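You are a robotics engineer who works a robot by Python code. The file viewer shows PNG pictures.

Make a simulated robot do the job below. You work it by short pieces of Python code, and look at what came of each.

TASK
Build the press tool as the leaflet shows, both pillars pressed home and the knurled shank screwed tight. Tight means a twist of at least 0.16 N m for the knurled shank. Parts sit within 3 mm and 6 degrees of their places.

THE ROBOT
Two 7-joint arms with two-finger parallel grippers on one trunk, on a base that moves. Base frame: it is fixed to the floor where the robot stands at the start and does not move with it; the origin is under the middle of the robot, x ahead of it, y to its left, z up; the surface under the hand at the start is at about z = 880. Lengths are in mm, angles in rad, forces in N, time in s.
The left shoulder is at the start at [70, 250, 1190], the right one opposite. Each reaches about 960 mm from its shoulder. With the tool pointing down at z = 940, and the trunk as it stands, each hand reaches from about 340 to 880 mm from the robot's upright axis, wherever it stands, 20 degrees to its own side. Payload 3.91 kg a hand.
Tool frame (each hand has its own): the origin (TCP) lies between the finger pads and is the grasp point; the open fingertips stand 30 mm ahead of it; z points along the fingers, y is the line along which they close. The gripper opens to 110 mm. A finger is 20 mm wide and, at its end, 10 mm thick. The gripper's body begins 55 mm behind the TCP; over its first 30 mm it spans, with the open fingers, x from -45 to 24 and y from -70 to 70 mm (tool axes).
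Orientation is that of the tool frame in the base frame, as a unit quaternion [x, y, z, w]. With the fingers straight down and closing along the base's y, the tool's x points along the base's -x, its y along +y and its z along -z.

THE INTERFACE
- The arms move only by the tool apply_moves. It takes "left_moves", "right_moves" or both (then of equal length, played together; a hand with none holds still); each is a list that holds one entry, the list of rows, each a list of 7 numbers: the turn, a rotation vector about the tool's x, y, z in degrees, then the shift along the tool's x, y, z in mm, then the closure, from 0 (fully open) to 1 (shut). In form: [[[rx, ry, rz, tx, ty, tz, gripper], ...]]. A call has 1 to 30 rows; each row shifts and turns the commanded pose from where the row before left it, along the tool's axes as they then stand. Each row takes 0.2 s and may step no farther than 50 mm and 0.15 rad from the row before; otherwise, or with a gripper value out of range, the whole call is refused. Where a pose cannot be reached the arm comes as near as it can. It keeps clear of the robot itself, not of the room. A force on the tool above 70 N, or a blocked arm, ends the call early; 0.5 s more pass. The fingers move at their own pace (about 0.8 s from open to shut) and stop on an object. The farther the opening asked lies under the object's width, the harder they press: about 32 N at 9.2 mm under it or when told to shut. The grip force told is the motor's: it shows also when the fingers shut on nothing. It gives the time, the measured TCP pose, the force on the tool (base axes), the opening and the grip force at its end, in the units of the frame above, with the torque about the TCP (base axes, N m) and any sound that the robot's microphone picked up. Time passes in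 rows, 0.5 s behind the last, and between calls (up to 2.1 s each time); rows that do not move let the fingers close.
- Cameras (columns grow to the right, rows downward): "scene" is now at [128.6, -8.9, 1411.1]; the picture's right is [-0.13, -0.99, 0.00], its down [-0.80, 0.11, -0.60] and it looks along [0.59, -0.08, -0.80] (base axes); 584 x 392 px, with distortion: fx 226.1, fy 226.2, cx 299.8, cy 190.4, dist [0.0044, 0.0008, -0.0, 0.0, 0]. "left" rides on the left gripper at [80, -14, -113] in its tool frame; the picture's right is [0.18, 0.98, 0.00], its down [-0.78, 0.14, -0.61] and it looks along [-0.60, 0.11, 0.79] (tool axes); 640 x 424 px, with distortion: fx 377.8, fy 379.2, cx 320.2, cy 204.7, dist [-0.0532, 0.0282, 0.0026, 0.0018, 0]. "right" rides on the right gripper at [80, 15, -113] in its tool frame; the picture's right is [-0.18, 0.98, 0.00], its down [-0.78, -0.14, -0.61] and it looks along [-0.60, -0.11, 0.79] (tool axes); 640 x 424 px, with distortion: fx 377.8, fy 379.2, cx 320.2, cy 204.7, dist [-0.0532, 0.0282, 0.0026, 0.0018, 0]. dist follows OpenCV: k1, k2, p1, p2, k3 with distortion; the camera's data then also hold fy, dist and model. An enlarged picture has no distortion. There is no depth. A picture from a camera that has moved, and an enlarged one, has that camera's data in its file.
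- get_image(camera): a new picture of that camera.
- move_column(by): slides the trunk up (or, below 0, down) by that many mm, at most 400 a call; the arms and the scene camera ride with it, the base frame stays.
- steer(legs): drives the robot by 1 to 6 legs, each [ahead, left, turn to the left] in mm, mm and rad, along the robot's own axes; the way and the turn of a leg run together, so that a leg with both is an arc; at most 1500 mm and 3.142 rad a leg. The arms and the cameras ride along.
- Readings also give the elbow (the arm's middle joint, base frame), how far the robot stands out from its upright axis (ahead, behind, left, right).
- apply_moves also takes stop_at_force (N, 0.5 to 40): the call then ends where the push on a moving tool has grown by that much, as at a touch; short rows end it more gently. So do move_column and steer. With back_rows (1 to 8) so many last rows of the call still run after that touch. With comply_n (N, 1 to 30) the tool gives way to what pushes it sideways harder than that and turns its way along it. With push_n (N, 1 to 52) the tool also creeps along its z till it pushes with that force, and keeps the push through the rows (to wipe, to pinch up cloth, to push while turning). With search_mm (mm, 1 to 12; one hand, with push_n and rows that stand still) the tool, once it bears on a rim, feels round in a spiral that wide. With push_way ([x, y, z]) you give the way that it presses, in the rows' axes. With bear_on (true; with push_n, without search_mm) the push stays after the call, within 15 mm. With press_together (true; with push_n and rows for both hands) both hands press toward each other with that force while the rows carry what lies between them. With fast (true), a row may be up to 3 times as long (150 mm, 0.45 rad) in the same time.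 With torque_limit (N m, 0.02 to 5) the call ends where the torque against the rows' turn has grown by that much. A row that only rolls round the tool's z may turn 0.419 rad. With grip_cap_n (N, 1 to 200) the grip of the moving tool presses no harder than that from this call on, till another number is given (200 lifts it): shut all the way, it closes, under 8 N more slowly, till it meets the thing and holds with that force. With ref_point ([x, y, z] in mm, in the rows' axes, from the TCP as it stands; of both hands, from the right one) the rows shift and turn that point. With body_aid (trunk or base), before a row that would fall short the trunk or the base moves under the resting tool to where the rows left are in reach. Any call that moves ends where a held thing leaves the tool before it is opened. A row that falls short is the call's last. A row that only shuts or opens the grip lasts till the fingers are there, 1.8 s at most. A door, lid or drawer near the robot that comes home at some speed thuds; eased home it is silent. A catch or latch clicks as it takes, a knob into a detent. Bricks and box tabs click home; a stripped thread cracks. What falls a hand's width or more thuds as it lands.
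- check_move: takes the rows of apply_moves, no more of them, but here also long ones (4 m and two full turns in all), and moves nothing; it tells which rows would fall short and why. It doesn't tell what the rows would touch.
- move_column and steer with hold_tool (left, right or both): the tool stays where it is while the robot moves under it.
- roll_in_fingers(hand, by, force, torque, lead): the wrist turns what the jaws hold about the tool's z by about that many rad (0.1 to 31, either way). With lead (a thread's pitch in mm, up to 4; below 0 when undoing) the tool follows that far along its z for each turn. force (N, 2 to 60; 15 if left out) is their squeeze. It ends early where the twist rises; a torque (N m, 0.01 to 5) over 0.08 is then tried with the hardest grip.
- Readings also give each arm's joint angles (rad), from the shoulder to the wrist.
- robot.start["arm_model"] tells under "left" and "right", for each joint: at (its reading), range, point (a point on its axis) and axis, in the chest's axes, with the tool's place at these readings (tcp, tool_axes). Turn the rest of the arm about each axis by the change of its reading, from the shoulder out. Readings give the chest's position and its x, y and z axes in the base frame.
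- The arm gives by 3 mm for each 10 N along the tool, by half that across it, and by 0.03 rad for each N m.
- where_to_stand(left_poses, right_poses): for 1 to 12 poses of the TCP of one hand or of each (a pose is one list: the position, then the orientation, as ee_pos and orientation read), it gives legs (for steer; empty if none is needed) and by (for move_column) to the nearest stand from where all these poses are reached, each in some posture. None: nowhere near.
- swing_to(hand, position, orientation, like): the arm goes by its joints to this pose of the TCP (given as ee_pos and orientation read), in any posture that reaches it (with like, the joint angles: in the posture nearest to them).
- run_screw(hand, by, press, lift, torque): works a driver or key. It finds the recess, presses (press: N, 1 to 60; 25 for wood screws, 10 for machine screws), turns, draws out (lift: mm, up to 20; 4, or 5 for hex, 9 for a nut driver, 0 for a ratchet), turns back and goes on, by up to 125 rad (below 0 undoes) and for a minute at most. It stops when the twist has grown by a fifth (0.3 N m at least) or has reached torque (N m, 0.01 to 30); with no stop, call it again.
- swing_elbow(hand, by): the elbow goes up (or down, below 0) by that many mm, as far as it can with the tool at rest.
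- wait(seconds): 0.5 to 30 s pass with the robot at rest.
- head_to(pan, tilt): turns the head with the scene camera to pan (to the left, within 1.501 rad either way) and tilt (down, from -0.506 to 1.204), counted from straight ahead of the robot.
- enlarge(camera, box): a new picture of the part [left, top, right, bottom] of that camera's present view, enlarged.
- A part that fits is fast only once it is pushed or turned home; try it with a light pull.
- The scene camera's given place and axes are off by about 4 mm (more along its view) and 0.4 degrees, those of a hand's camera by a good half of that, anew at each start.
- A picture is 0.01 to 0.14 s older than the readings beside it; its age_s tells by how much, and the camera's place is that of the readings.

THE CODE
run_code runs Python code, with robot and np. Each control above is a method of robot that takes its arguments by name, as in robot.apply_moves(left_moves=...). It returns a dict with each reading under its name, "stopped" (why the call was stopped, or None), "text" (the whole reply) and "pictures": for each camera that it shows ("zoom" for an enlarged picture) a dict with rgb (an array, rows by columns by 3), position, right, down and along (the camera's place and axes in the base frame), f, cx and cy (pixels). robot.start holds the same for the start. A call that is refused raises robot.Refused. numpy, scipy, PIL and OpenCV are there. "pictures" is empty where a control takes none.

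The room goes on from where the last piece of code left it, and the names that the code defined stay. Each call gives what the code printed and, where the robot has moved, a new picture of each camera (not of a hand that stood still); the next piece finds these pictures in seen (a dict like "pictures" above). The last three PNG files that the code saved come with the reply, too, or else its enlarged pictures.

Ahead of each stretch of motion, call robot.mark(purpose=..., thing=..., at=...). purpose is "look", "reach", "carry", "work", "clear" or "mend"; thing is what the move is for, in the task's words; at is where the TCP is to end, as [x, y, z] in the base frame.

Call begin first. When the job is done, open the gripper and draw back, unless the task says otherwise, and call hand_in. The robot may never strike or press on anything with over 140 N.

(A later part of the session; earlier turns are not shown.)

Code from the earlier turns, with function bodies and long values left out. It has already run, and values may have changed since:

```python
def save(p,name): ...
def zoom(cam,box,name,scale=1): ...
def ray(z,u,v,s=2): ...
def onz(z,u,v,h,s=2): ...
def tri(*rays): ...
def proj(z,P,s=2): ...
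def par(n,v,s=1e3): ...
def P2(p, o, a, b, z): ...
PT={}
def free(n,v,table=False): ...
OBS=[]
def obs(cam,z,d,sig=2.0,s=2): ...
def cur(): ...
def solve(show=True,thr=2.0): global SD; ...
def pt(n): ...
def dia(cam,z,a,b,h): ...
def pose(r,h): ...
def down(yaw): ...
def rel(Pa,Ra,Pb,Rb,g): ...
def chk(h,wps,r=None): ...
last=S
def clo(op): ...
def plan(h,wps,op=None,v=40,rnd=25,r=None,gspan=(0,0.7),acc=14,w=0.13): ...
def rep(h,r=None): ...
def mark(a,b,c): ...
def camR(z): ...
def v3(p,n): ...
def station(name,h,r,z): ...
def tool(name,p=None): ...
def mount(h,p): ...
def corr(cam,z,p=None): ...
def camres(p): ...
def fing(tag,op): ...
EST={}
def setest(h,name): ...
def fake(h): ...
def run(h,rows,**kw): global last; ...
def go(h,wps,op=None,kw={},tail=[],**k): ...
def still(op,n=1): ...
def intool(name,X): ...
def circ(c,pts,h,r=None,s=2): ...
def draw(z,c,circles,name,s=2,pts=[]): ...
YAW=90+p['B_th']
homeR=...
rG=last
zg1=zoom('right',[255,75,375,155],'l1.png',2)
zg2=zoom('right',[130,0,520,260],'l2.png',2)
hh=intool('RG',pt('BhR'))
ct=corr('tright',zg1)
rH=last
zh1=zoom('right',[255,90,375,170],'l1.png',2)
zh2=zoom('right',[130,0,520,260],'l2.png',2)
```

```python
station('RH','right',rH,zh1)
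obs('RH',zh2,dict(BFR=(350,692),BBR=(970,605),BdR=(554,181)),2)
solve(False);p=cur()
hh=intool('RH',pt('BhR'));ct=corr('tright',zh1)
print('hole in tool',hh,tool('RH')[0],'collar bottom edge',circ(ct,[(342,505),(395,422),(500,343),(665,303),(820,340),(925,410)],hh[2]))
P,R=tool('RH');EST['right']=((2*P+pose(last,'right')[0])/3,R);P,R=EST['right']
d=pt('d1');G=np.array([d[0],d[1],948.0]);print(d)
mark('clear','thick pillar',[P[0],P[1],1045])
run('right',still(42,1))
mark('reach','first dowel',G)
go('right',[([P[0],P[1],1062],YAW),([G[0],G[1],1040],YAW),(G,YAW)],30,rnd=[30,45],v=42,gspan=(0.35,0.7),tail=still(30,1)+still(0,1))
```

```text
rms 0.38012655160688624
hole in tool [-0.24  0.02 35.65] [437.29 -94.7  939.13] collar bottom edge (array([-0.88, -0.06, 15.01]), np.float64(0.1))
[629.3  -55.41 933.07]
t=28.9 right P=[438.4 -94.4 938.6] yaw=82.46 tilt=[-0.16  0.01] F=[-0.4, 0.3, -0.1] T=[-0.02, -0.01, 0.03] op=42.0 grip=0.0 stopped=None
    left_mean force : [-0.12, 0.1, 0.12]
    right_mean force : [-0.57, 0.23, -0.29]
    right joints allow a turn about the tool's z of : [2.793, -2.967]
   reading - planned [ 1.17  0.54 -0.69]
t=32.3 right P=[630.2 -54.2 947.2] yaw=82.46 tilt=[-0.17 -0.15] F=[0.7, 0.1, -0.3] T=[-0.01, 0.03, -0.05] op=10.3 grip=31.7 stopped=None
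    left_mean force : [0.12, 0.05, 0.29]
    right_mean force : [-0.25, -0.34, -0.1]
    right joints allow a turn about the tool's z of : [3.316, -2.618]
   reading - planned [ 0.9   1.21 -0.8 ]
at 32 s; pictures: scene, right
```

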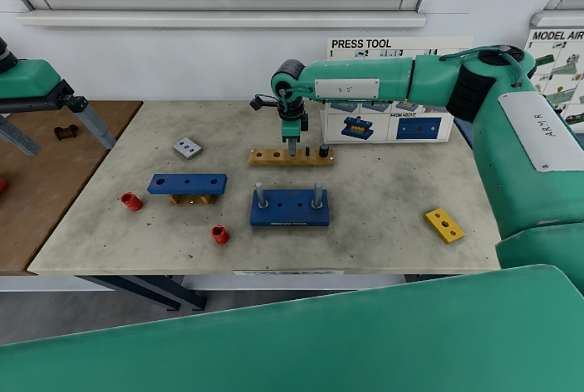

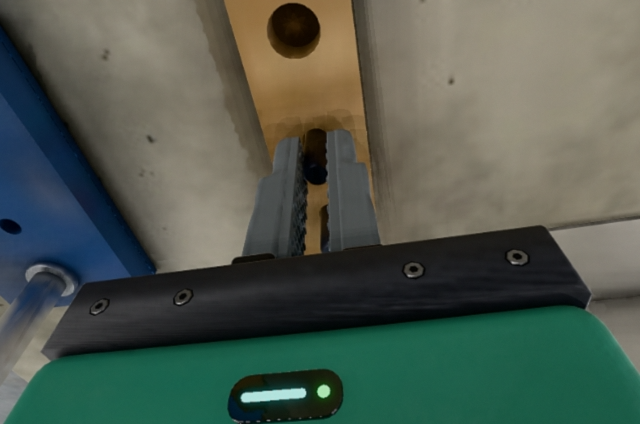

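```python
rI=last
zi1=zoom('right',[255,105,375,195],'l3.png',2)
H=pt('BdL');homeD=np.array([H[0],H[1],G[2]])
mark('carry','first dowel',homeD)
go('right',[(G+[0,0,62],YAW),(homeD+[0,0,55],YAW),(homeD+[0,0,28],YAW)],rnd=[24,22],v=36,tail=still(0,1))
```

```text
t=34.7 right P=[450.1   3.2 974.9] yaw=82.46 tilt=[-0.17 -0.15] F=[0.2, 0.2, -0.2] T=[0.0, -0.02, 0.03] op=10.3 grip=31.9 stopped=None
    right joints allow a turn about the tool's z of : [2.793, -3.142]
   reading - planned [-0.15  1.99 -1.1 ]
at 35 s; pictures: scene, right, l3.png
```

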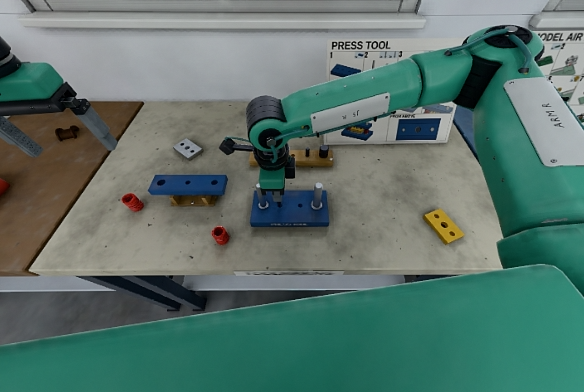

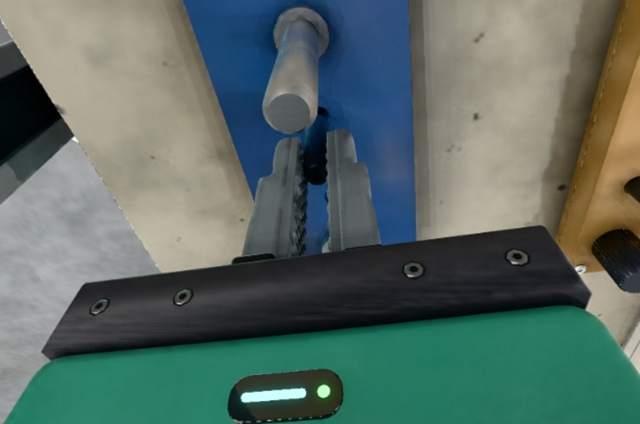

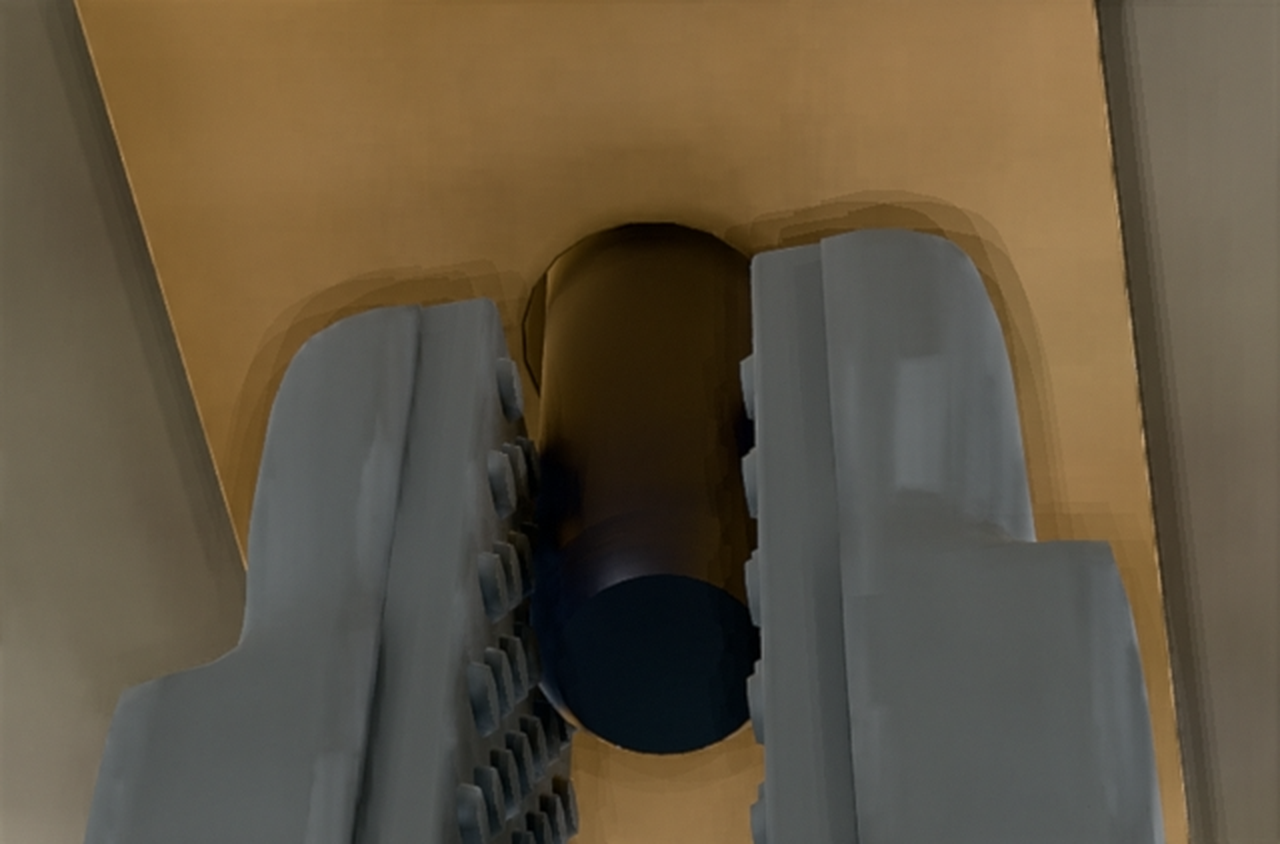

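```python
rJ=last
zj1=zoom('right',[255,85,375,195],'l1.png',2)
zj2=zoom('right',[130,0,520,260],'l2.png',2)
zj3=zoom('scene',[245,175,310,225],'l3.png',2)
```

```text
at 35 s; pictures: l1.png, l2.png, l3.png
```

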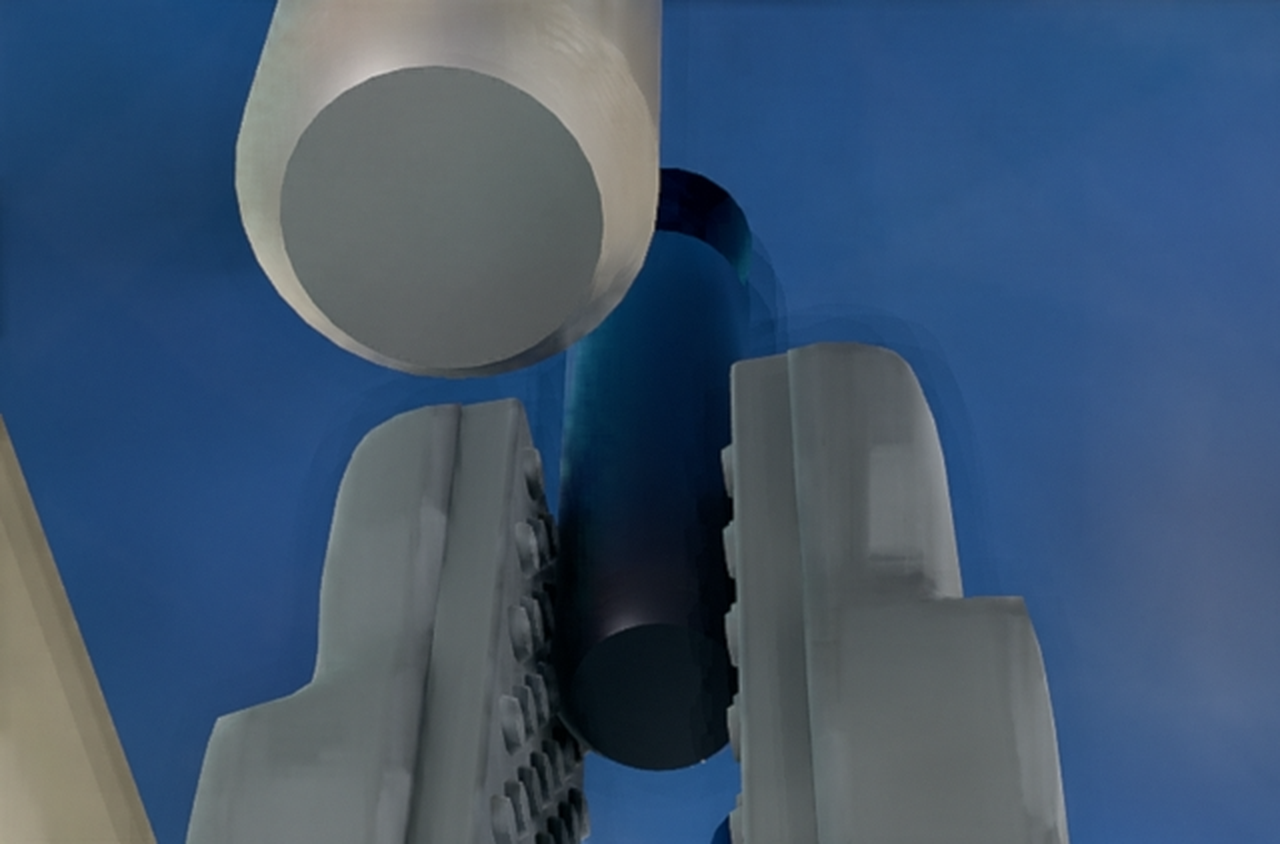

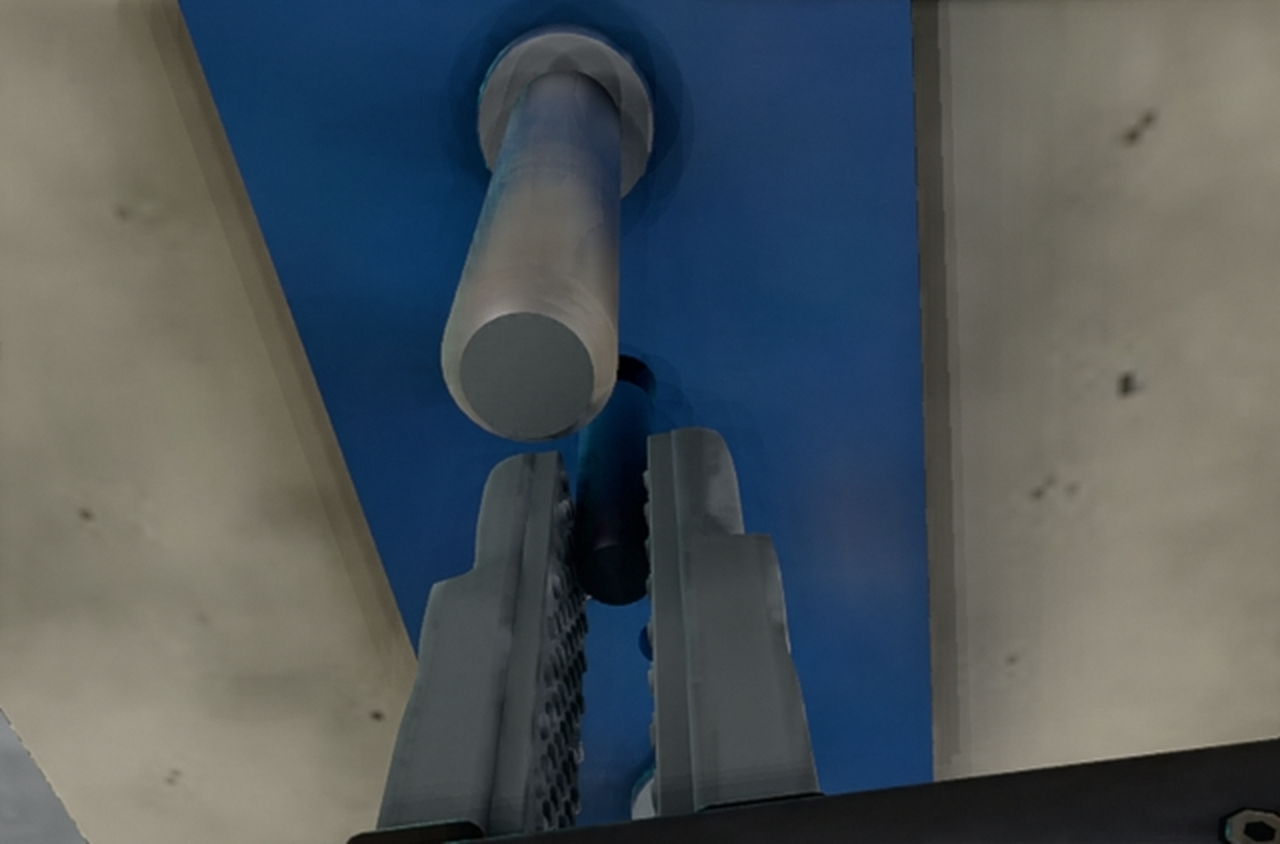

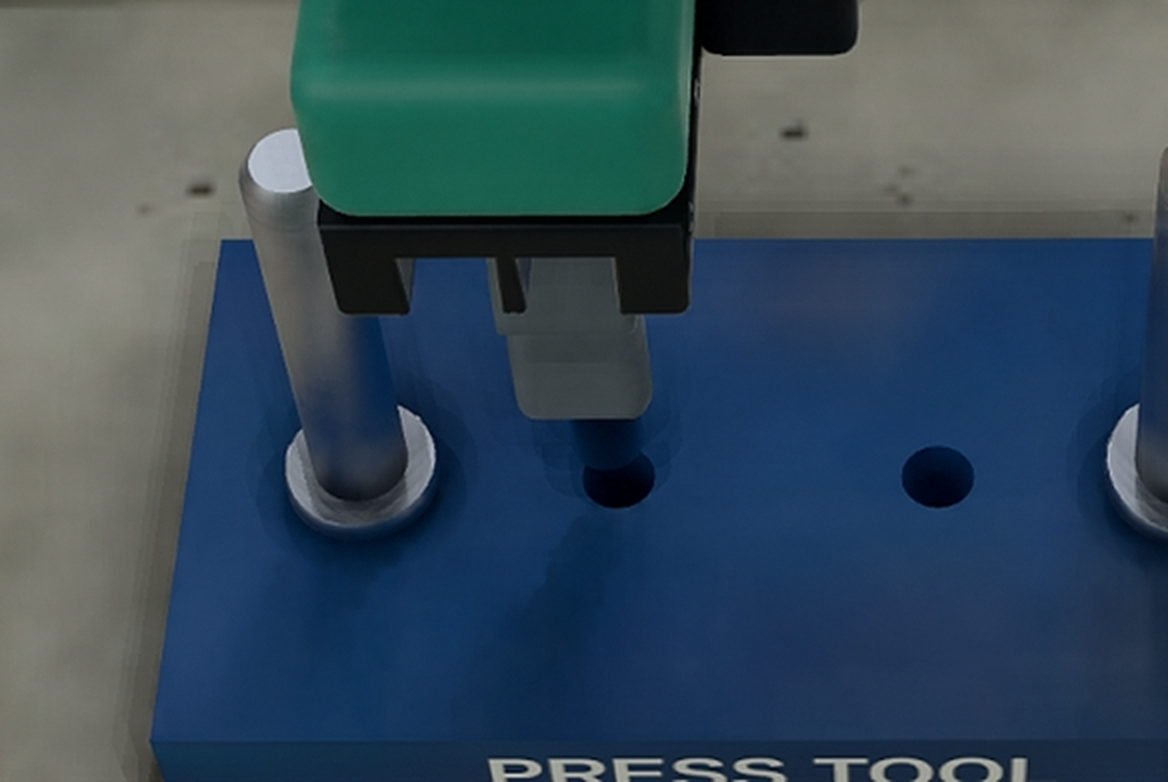

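```python
par('PH',88,1)
PT['PLt']=lambda p:P2(p,'B',p['ph'],0,p['zt']+p['B_h']+p['PH']);PT['PRt']=lambda p:P2(p,'B',-p['ph'],0,p['zt']+p['B_h']+p['PH'])
PT['PLc']=lambda p:P2(p,'B',p['ph'],0,p['zt']+p['B_h']+5);PT['PRc']=lambda p:P2(p,'B',-p['ph'],0,p['zt']+p['B_h']+5)
station('RJ','right',rJ,zj1)
obs('RJ',zj2,dict(PLt=(527,375),spC=(1127,384)),2);obs('RJ',zj2,dict(PLc=(566,122)),3)
obs('RJ',zj1,dict(BdL=(664,256)),5)
solve(False);p=cur()
hh=intool('RJ',pt('BdL'));print('hole in tool',hh,tool('RJ')[0],EST['right'][0],p['PH'])
ct=corr('tright',zj1)
print('hole',circ(ct,[(662,168),(700,175),(735,200),(752,240),(748,275)],hh[2],6.25))
for h in (14,15,16): print(h,'top',circ(ct,[(574,698),(600,642),(655,623),(715,648),(660,769),(600,752)],h))
for h in (58,60,62):print(h,'tip',circ(ct,[(655,229),(690,236),(720,254),(740,283)],h,6))
ci=corr('tright',zi1);print('rack hole',circ(ci,[(523,335),(548,272),(600,232),(655,222),(715,235)],44.3))
```

```text
rms 0.4048761416662047
  big RJ PLc [-0.13  6.18]
hole in tool [-1.78 -0.08 71.84] [450.75   3.19 975.39] [450.25   1.21 976.  ] 88.09602537873145
hole (array([-2.1 , -0.14]), np.float64(0.05))
14 top (array([-1.27, -0.13,  4.65]), np.float64(0.17))
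15 top (array([-1.92, -0.26,  4.69]), np.float64(0.17))
16 top (array([-2.58, -0.38,  4.72]), np.float64(0.17))
58 tip (array([-0.04, -0.26]), np.float64(0.02))
60 tip (array([-0.95, -0.4 ]), np.float64(0.03))
62 tip (array([-1.85, -0.54]), np.float64(0.03))
rack hole (array([-1.56, -0.61,  6.78]), np.float64(0.04))
at 35 s; pictures: none, as the robot has not moved
```

```python
mark('work','first dowel',homeD)
run('right',[[0,0,0,-0.3,0.1,4,1],[0,0,0,-0.1,0.05,3,1]])
run('right',still(0,3),push_n=15,search_mm=3)
```

```text
t=35.6 right P=[451.2   3.  967.9] yaw=82.46 tilt=[-0.17 -0.15] F=[-0.3, 0.5, 0.3] T=[0.01, 0.02, -0.02] op=10.3 grip=32.2 stopped=None
    right joints allow a turn about the tool's z of : [2.793, -3.142]
   reading - planned [ 0.85  2.21 -1.1 ]
t=44.4 right P=[450.5  -0.7 948. ] yaw=82.46 tilt=[0.7  0.77] F=[0.1, 1.7, -0.9] T=[-0.09, 0.02, -0.01] op=10.3 grip=31.8 stopped=stopped in row 3 (right hand): it sank and bears again, or is held from two sides; the commanded pose is now the measured one
    left_mean force : [-0.01, -0.05, 0.06]
    right_mean force : [-1.55, -0.19, 5.45]
    right joints allow a turn about the tool's z of : [2.793, -3.142]
    the right tool went since the first touch : [-1.4, -2.6, 0.0]
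    stopped in row 3 (right hand) : it sank and bears again, or is held from two sides; the commanded pose is now the measured one
   reading - planned [  0.15  -1.49 -21.  ]
at 44 s; pictures: scene, right
```

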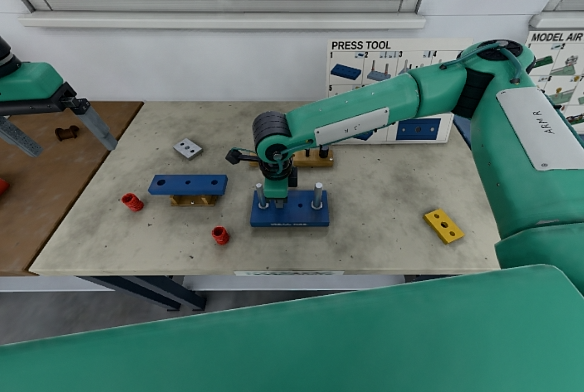

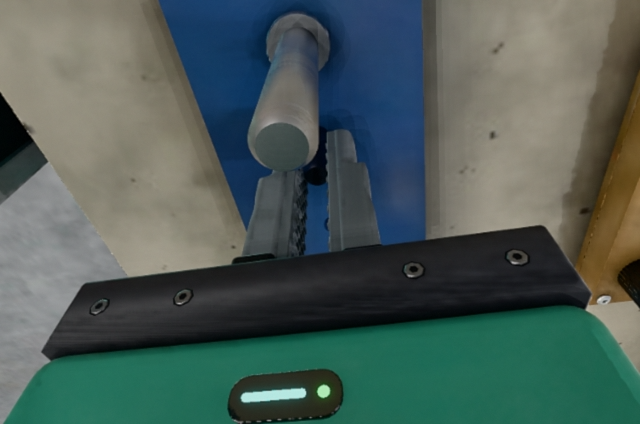

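```python
rK=last
zk1=zoom('right',[255,105,375,195],'l1.png',2)
zk2=zoom('right',[130,0,520,260],'l2.png',2)
```

```text
at 44 s; pictures: l1.png, l2.png
```

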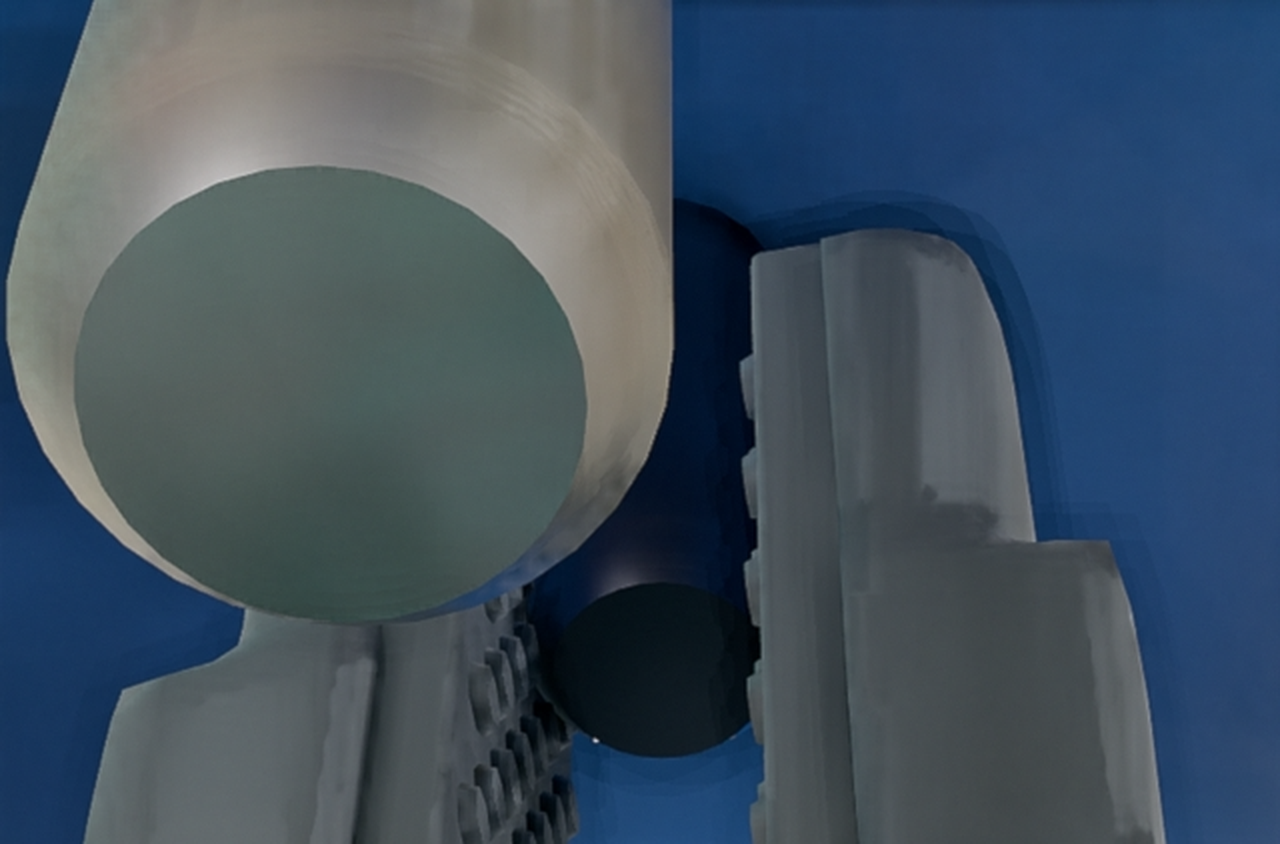

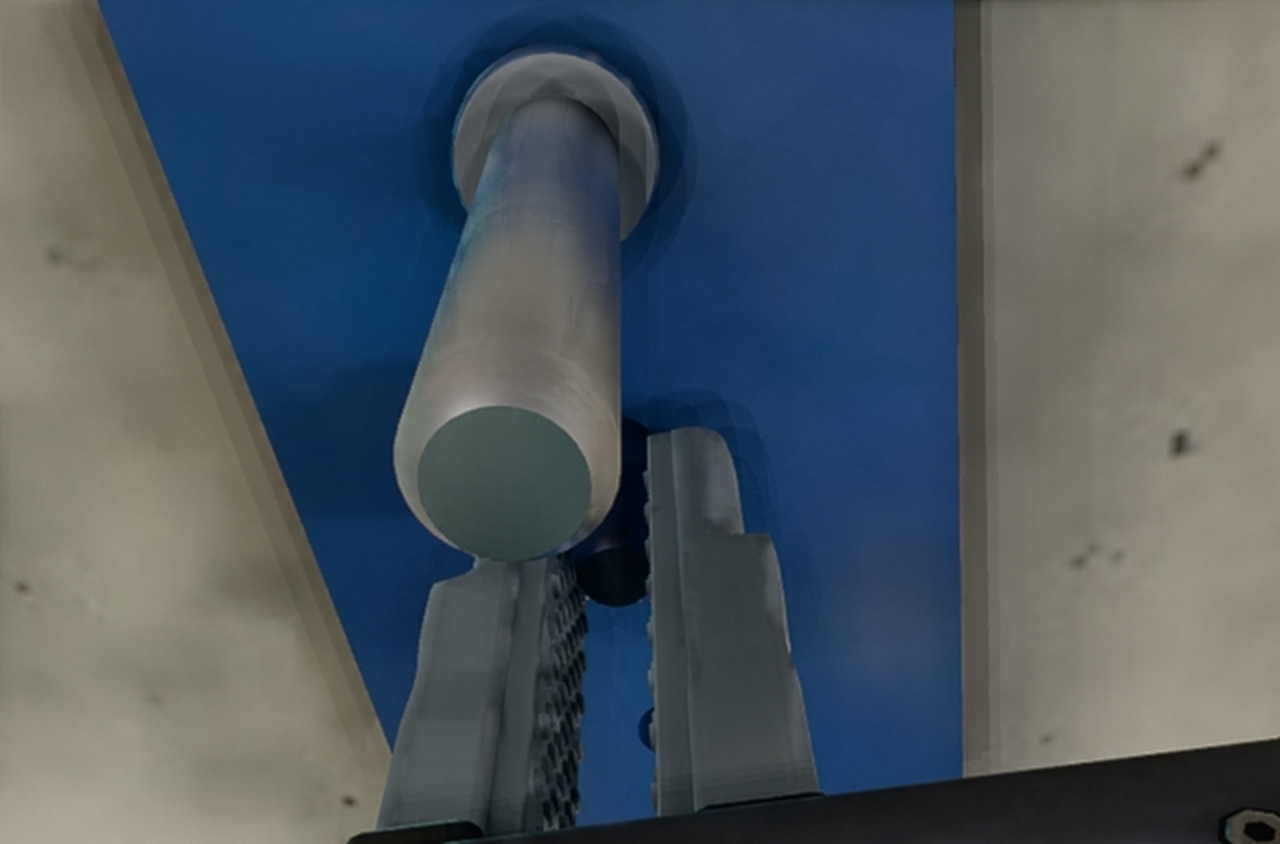

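```python
station('RK','right',rK,zk1)
obs('RK',zk2,dict(PLt=(504,483),spC=(1180,443)),2);obs('RK',zk2,dict(PLc=(557,152)),4)
solve(False);p=cur()
P,R=tool('RK');print(P,np.degrees(R.as_matrix()[:2,2]),intool('RK',pt('BdL')))
EST['right']=((P+pose(last,'right')[0])/2,R);P,R=EST['right']
d=pt('d2');G=np.array([d[0],d[1],948.0]);print(d)
mark('clear','first dowel',[P[0],P[1],985])
run('right',still(30,1))
mark('reach','second dowel',G)
go('right',[([P[0],P[1],1005],YAW),([G[0]-70,G[1]+62,1003],YAW),([G[0],G[1],1000],YAW),(G,YAW)],30,rnd=[25,50,25],v=42,tail=still(30,1)+still(0,1))
```

```text
rms 0.4197533180430005
  big RJ BdL [  0.01 -10.28]
  big RK PLc [-1.97  8.38]
[449.64  -0.22 947.87] [0.58 0.76] [ 0.93  0.11 44.21]
[623.27 -99.74 933.24]
t=45.0 right P=[449.2  -2.4 946.8] yaw=82.46 tilt=[0.7  0.77] F=[-0.1, 0.2, -0.2] T=[0.02, 0.01, -0.01] op=30.5 grip=0.0 stopped=None
    left_mean force : [0.01, -0.18, 0.05]
    right_mean force : [-0.13, 1.18, -0.25]
    right joints allow a turn about the tool's z of : [2.793, -3.142]
   reading - planned [-0.87 -1.94 -1.13]
t=47.9 right P=[ 622.6 -101.6  944.7] yaw=82.46 tilt=[-0.09 -0.08] F=[0.8, 0.9, 0.7] T=[-0.01, 0.01, 0.02] op=10.0 grip=32.0 stopped=None
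    left_mean force : [-0.02, -0.06, 0.05]
    right_mean force : [0.05, -0.23, 0.02]
    right joints allow a turn about the tool's z of : [3.316, -2.618]
   reading - planned [-0.67 -1.86 -3.3 ]
at 48 s; pictures: scene, right
```

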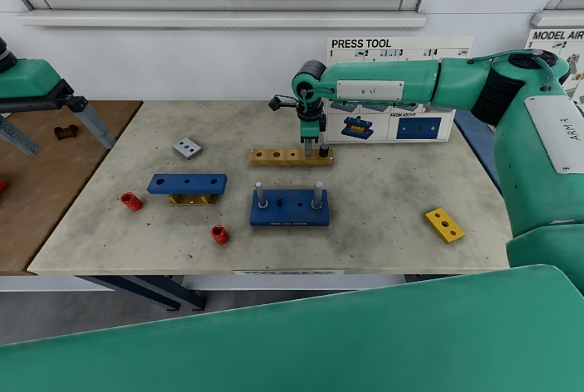

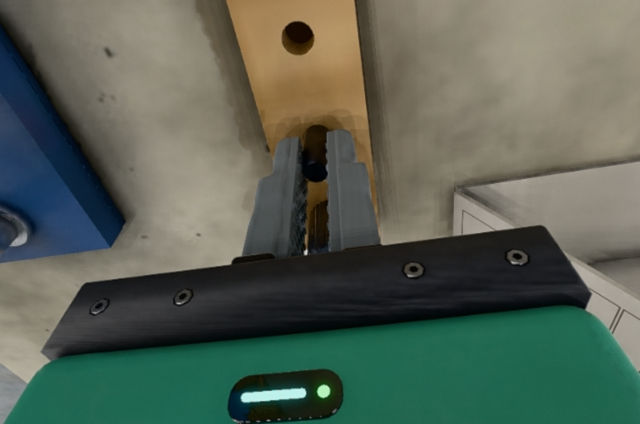

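```python
rL=last
zl1=zoom('right',[255,105,375,195],'l1.png',2)
zl2=zoom('right',[0,0,400,290],'l2.png',2)
zl3=zoom('scene',[240,170,337,235],'l3.png',2)
```

```text
at 48 s; pictures: l1.png, l2.png, l3.png
```

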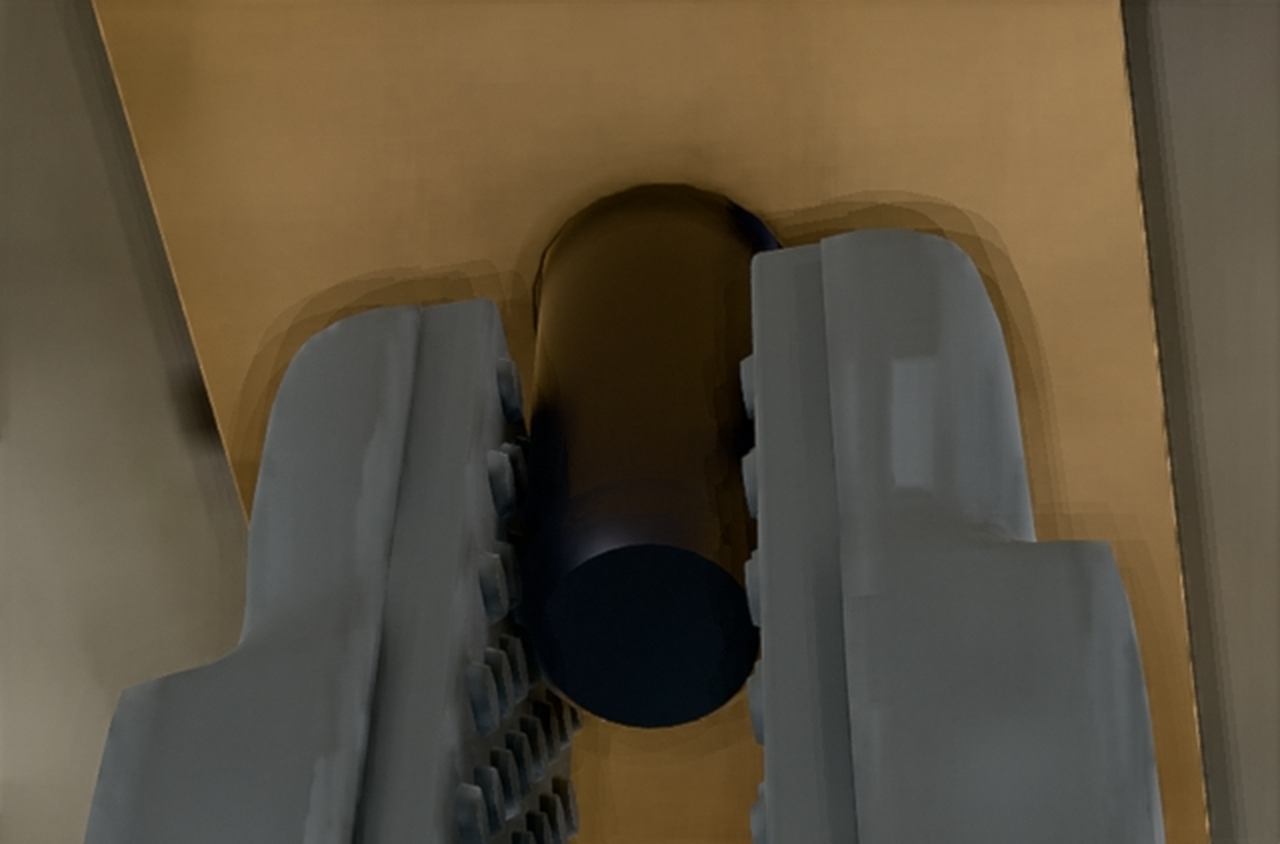

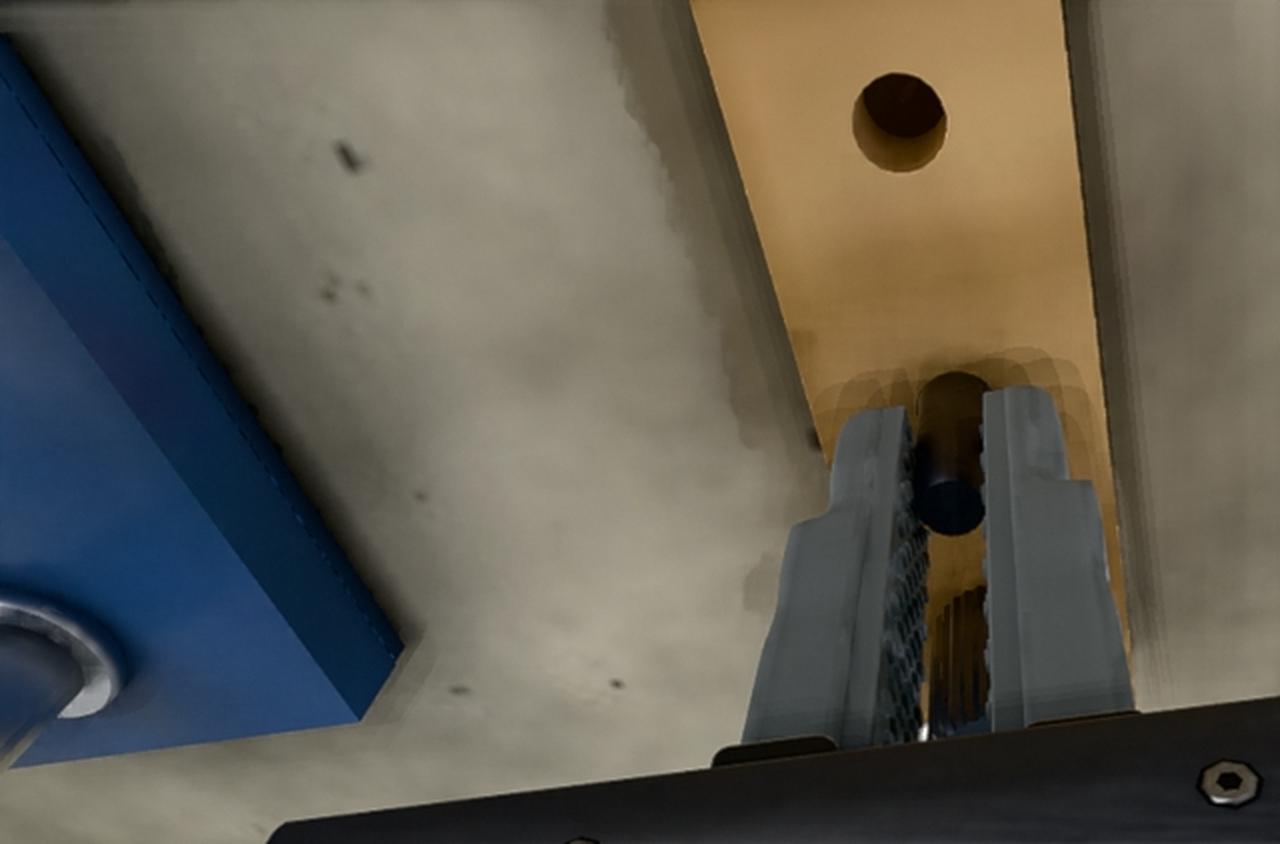

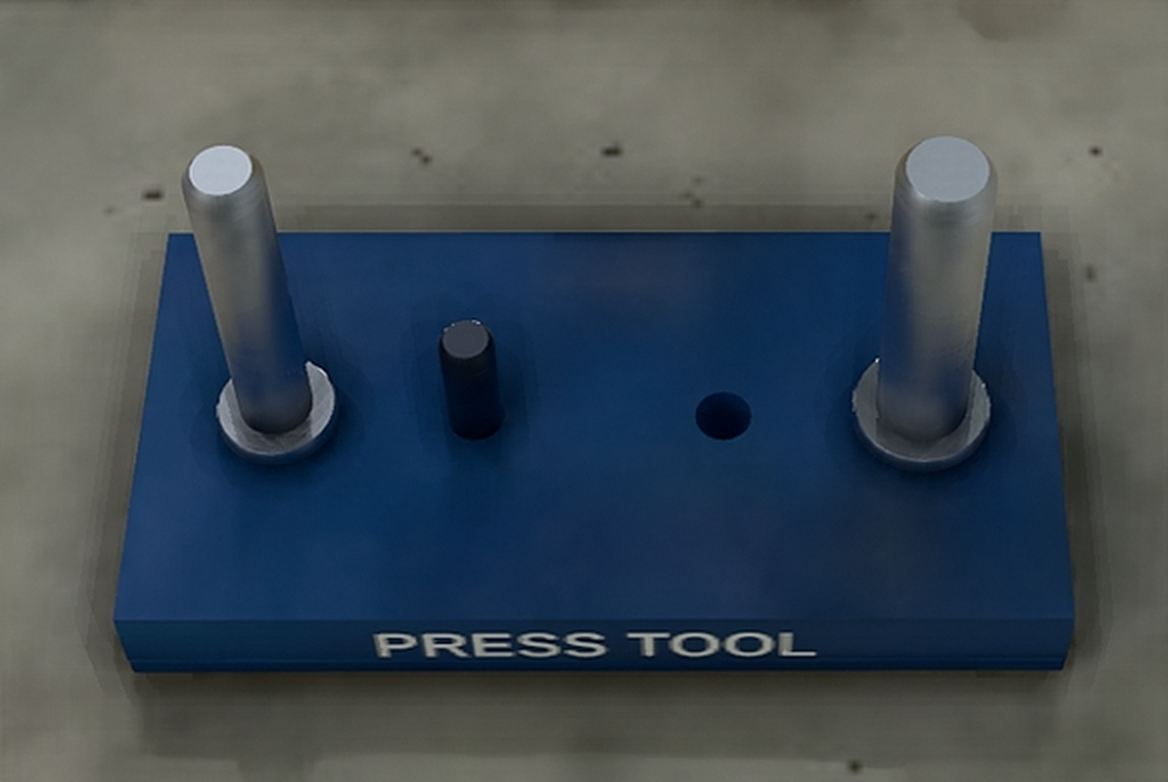

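```python
OBS[:]=[o for o in OBS if not(o[0]=='RJ' and o[2]=='BdL')]
PT['d1h']=lambda p:P2(p,'R',p['R_d1'],0,p['R_z'])
station('RL','right',rL,zl1)
obs('RL',zl2,dict(spC=(348,157),BBR=(360,721),d1h=(899,122)),2)
solve(False);p=cur()
print(tool('RL')[0],EST['right'][0],intool('RL',pt('d2')))
ct=corr('tright',zl1);hz=intool('RL',pt('d2'))[2]
c1=circ(ct,[(543,635),(580,568),(652,544),(725,567),(760,625),(720,708),(652,727),(580,706)],hz);print('top',c1)
print('rack hole',circ(ct,[(533,300),(545,250),(600,200),(665,183),(725,197),(780,245)],hz+29.7))
```

```text
rms 0.3930932238218654
[ 622.58 -101.34  945.98] [623.27 -99.74 948.  ] [ 1.77  0.5  12.79]
top (array([ 0.98, -0.06,  4.77]), np.float64(0.06))
rack hole (array([1.39, 0.42, 6.63]), np.float64(0.06))
at 48 s; pictures: none, as the robot has not moved
```

```python
EST['right']=(tool('RL')[0],EST['right'][1]);G=EST['right'][0]
H=pt('BdR');homeD=np.array([H[0],H[1],G[2]])-down(YAW).apply([1.2,0,0])
mark('carry','second dowel',homeD)
go('right',[(G+[0,0,62],YAW),(homeD+[0,0,55],YAW),(homeD+[0,0,26.5],YAW)],rnd=[24,22],v=36,tail=still(0,1))
```

```text
t=50.9 right P=[441.2 -53.5 974. ] yaw=82.38 tilt=[-0.09 -0.08] F=[0.8, 0.5, 0.1] T=[0.02, -0.02, -0.02] op=10.0 grip=32.1 stopped=None
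    right joints allow a turn about the tool's z of : [2.793, -3.142]
   reading - planned [-1.75 -0.16  1.52]
at 51 s; pictures: scene, right
```

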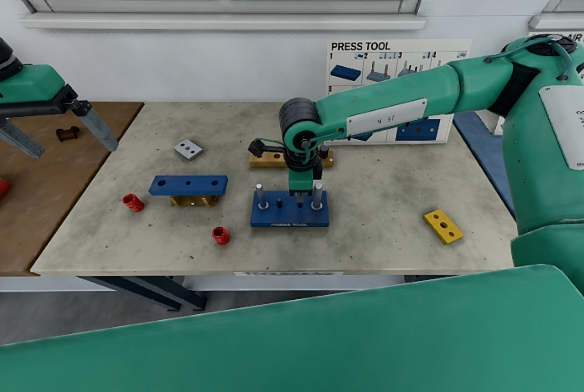

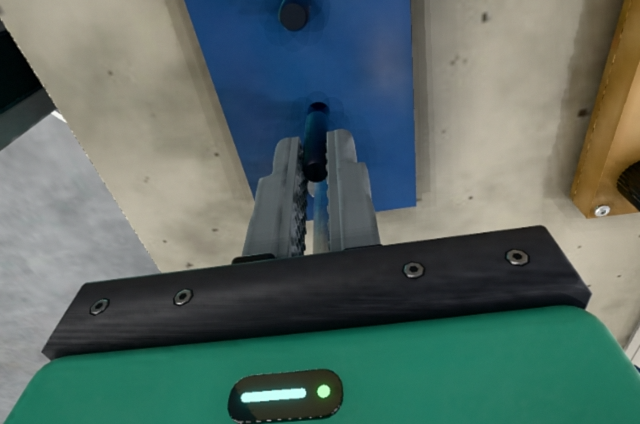

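```python
rM=last
zm1=zoom('right',[255,85,375,195],'l1.png',2)
zm2=zoom('right',[130,0,520,260],'l2.png',2)
```

```text
at 51 s; pictures: l1.png, l2.png
```

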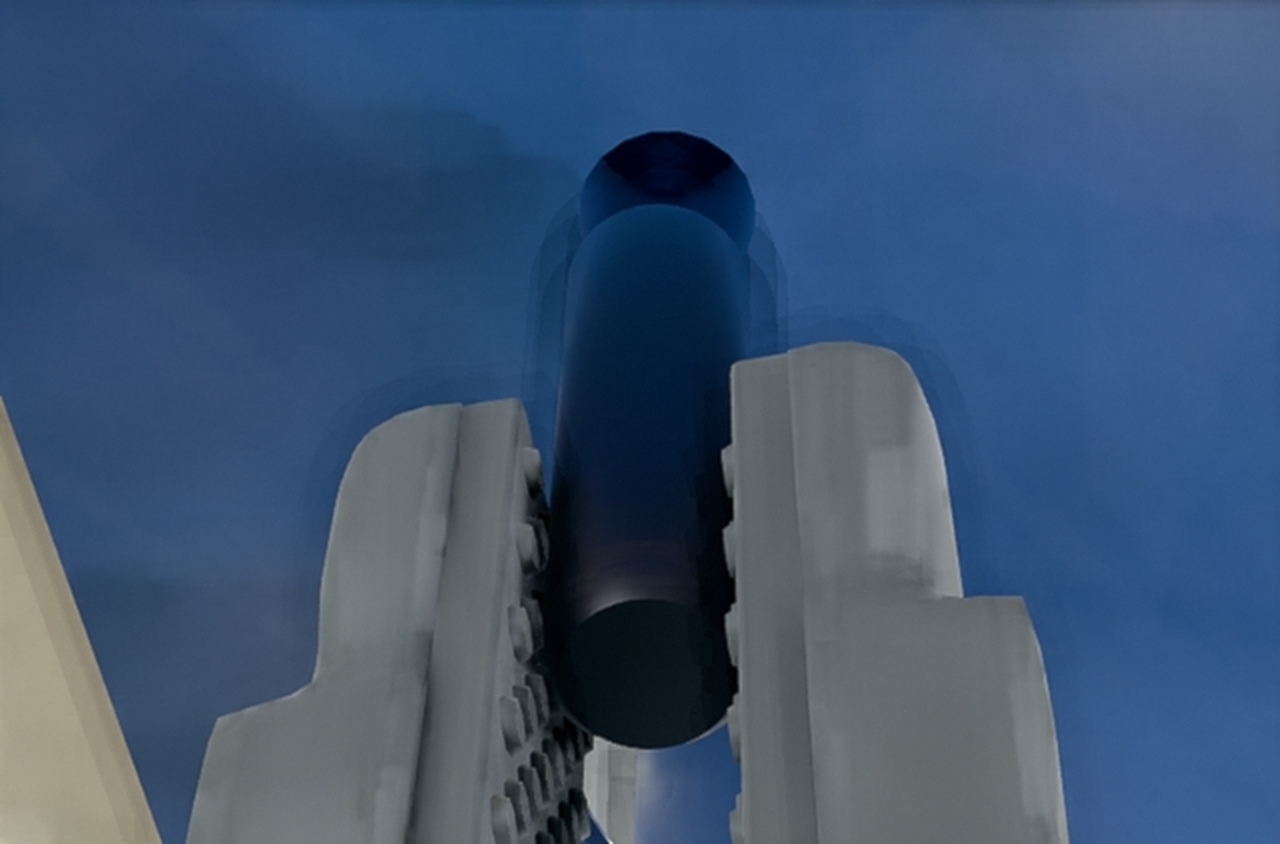

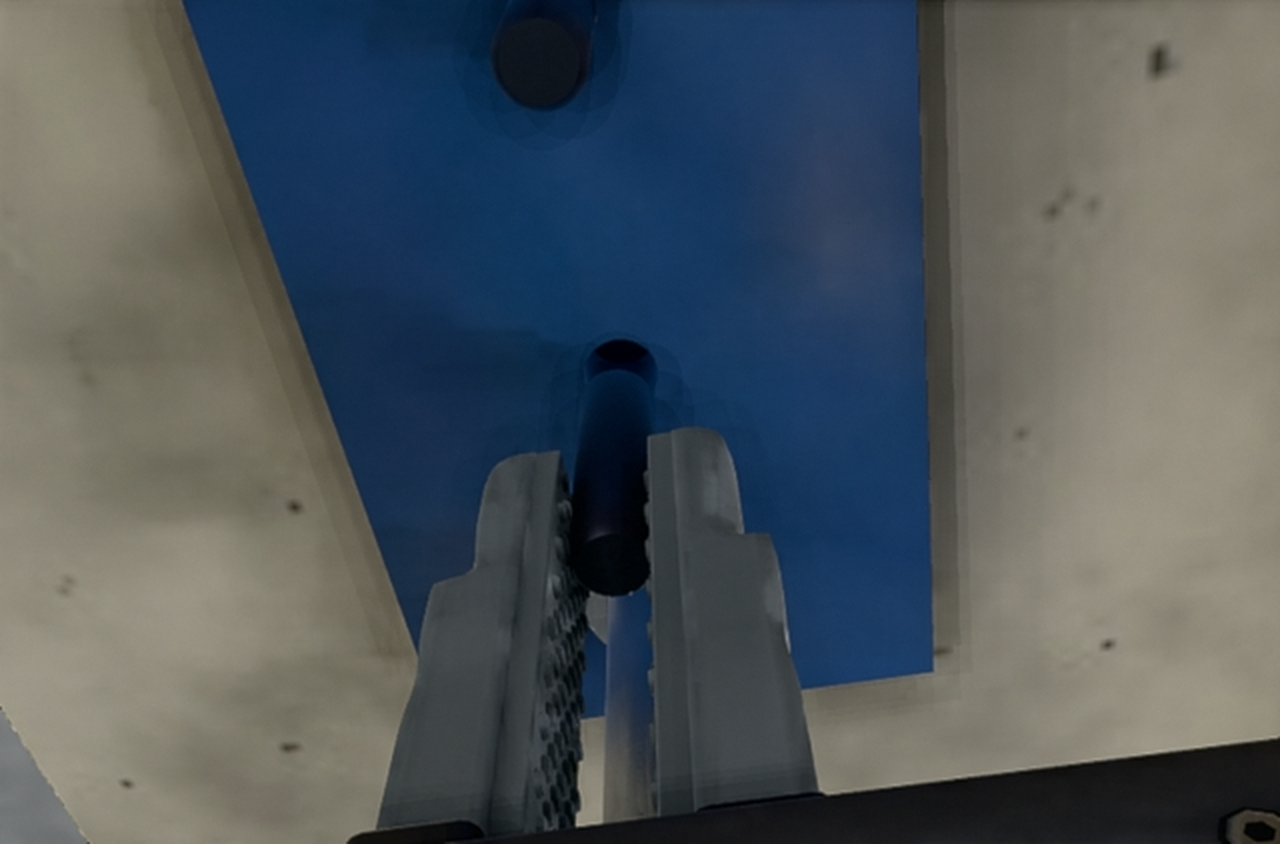

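```python
par('DH',29.7,0.7)
PT['DLt']=lambda p:P2(p,'B',p['dh'],0,p['zt']+p['B_h']+p['DH']);PT['DRt']=lambda p:P2(p,'B',-p['dh'],0,p['zt']+p['B_h']+p['DH'])
station('RM','right',rM,zm1)
obs('RM',zm2,dict(spC=(1160,62),BBR=(933,672)),2);obs('RM',zm2,dict(DLt=(540,62)),5)
obs('RM',zm1,dict(BdR=(667.5,211)),3)
solve(False);p=cur()
hh=intool('RM',pt('BdR'));print('hole in tool',hh,tool('RM')[0],EST['right'][0])
ct=corr('tright',zm1)
print('hole',circ(ct,[(581,215),(592,168),(628,137),(667,130),(712,143),(745,176),(754,210)],hh[2]))
for h in (58,59,60,61):print(h,'tip',circ(ct,[(582,240),(612,215),(655,203),(700,212),(735,243)],h))
```

```text
rms 0.3915273586660538
hole in tool [ 1.04  0.66 71.16] [442.38 -52.98 974.72] [442.95 -53.34 972.48]
hole (array([1.03, 0.64, 6.02]), np.float64(0.08))
58 tip (array([1.71, 0.24, 5.97]), np.float64(0.04))
59 tip (array([1.24, 0.15, 6.01]), np.float64(0.04))
60 tip (array([0.77, 0.06, 6.04]), np.float64(0.04))
61 tip (array([ 0.3 , -0.03,  6.08]), np.float64(0.04))
at 51 s; pictures: none, as the robot has not moved
```

```python
mark('work','second dowel',homeD)
run('right',[[0,0,0,0,0.25,5,1]]+[[0,0,0,0,0,4,1]]*7,stop_at_force=8)
```

```text
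t=53.1 right P=[443.9 -55.2 945.3] yaw=82.46 tilt=[-0.1  -0.24] F=[0.2, -0.7, 0.5] T=[-0.04, 0.0, 0.0] op=10.0 grip=31.9 stopped=stopped in row 8 (right hand): the force on the tool changed by as much as was asked; the commanded pose now lies on the row's line, as far along as the tool got
    right joints allow a turn about the tool's z of : [2.793, -3.142]
    stopped in row 8 (right hand) : the force on the tool changed by as much as was asked; the commanded pose now lies on the row's line, as far along as the tool got
   reading - planned [ 0.7  -1.83  5.82]
at 53 s; pictures: scene, right
```

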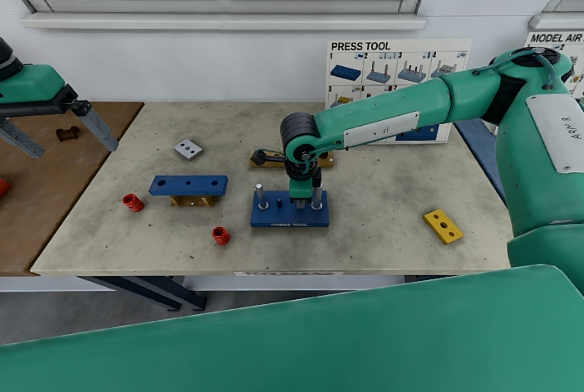

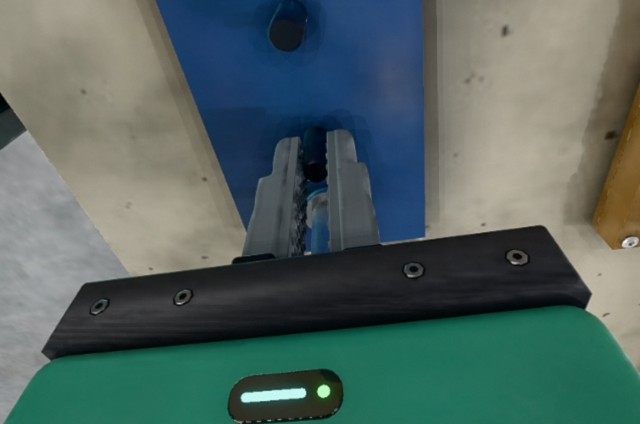

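```python
p=cur();print(pt('Ym'),p['Y_th'],pt('Dm'),p['D_th'],pt('Tm'),p['T_th'],pt('sp1'),pt('Bm'))
YY=90+p['Y_th'];YD=270+p['D_th'];YL=YAW+180
chk('right',[((443,-54,1050),YAW),((344,-408,975),YY),((344,-408,912),YY),((344,-408,1000),YY),((447,-26,1060),YAW),((447,-26,948),YAW)])
chk('left',[((721,283,975),YD),((721,283,912),YD),((721,283,1000),YD),((520,0,1060),YL),((447,-26,1060),YL)])
```

```text
[ 342.62 -409.33  893.02] -75.36463394201995 [721.66 283.66 893.24] -45.58419521233242 [532.23 235.6  939.53] -7.623364795710733 [513.41 388.83 922.66] [446.67 -25.41 903.56]
every row is in reach
left hand would fall short: row 1, 2, 3, 4, 5 (row 1: joint 1, 2 at its end (1 is at the shoulder); short by 35.0 mm and 0.087 rad; the last pose is in reach with the trunk moved by -100.0 mm; with body_aid the robot looks for a place from which the rows are in reach)
at 53 s; pictures: scene
```

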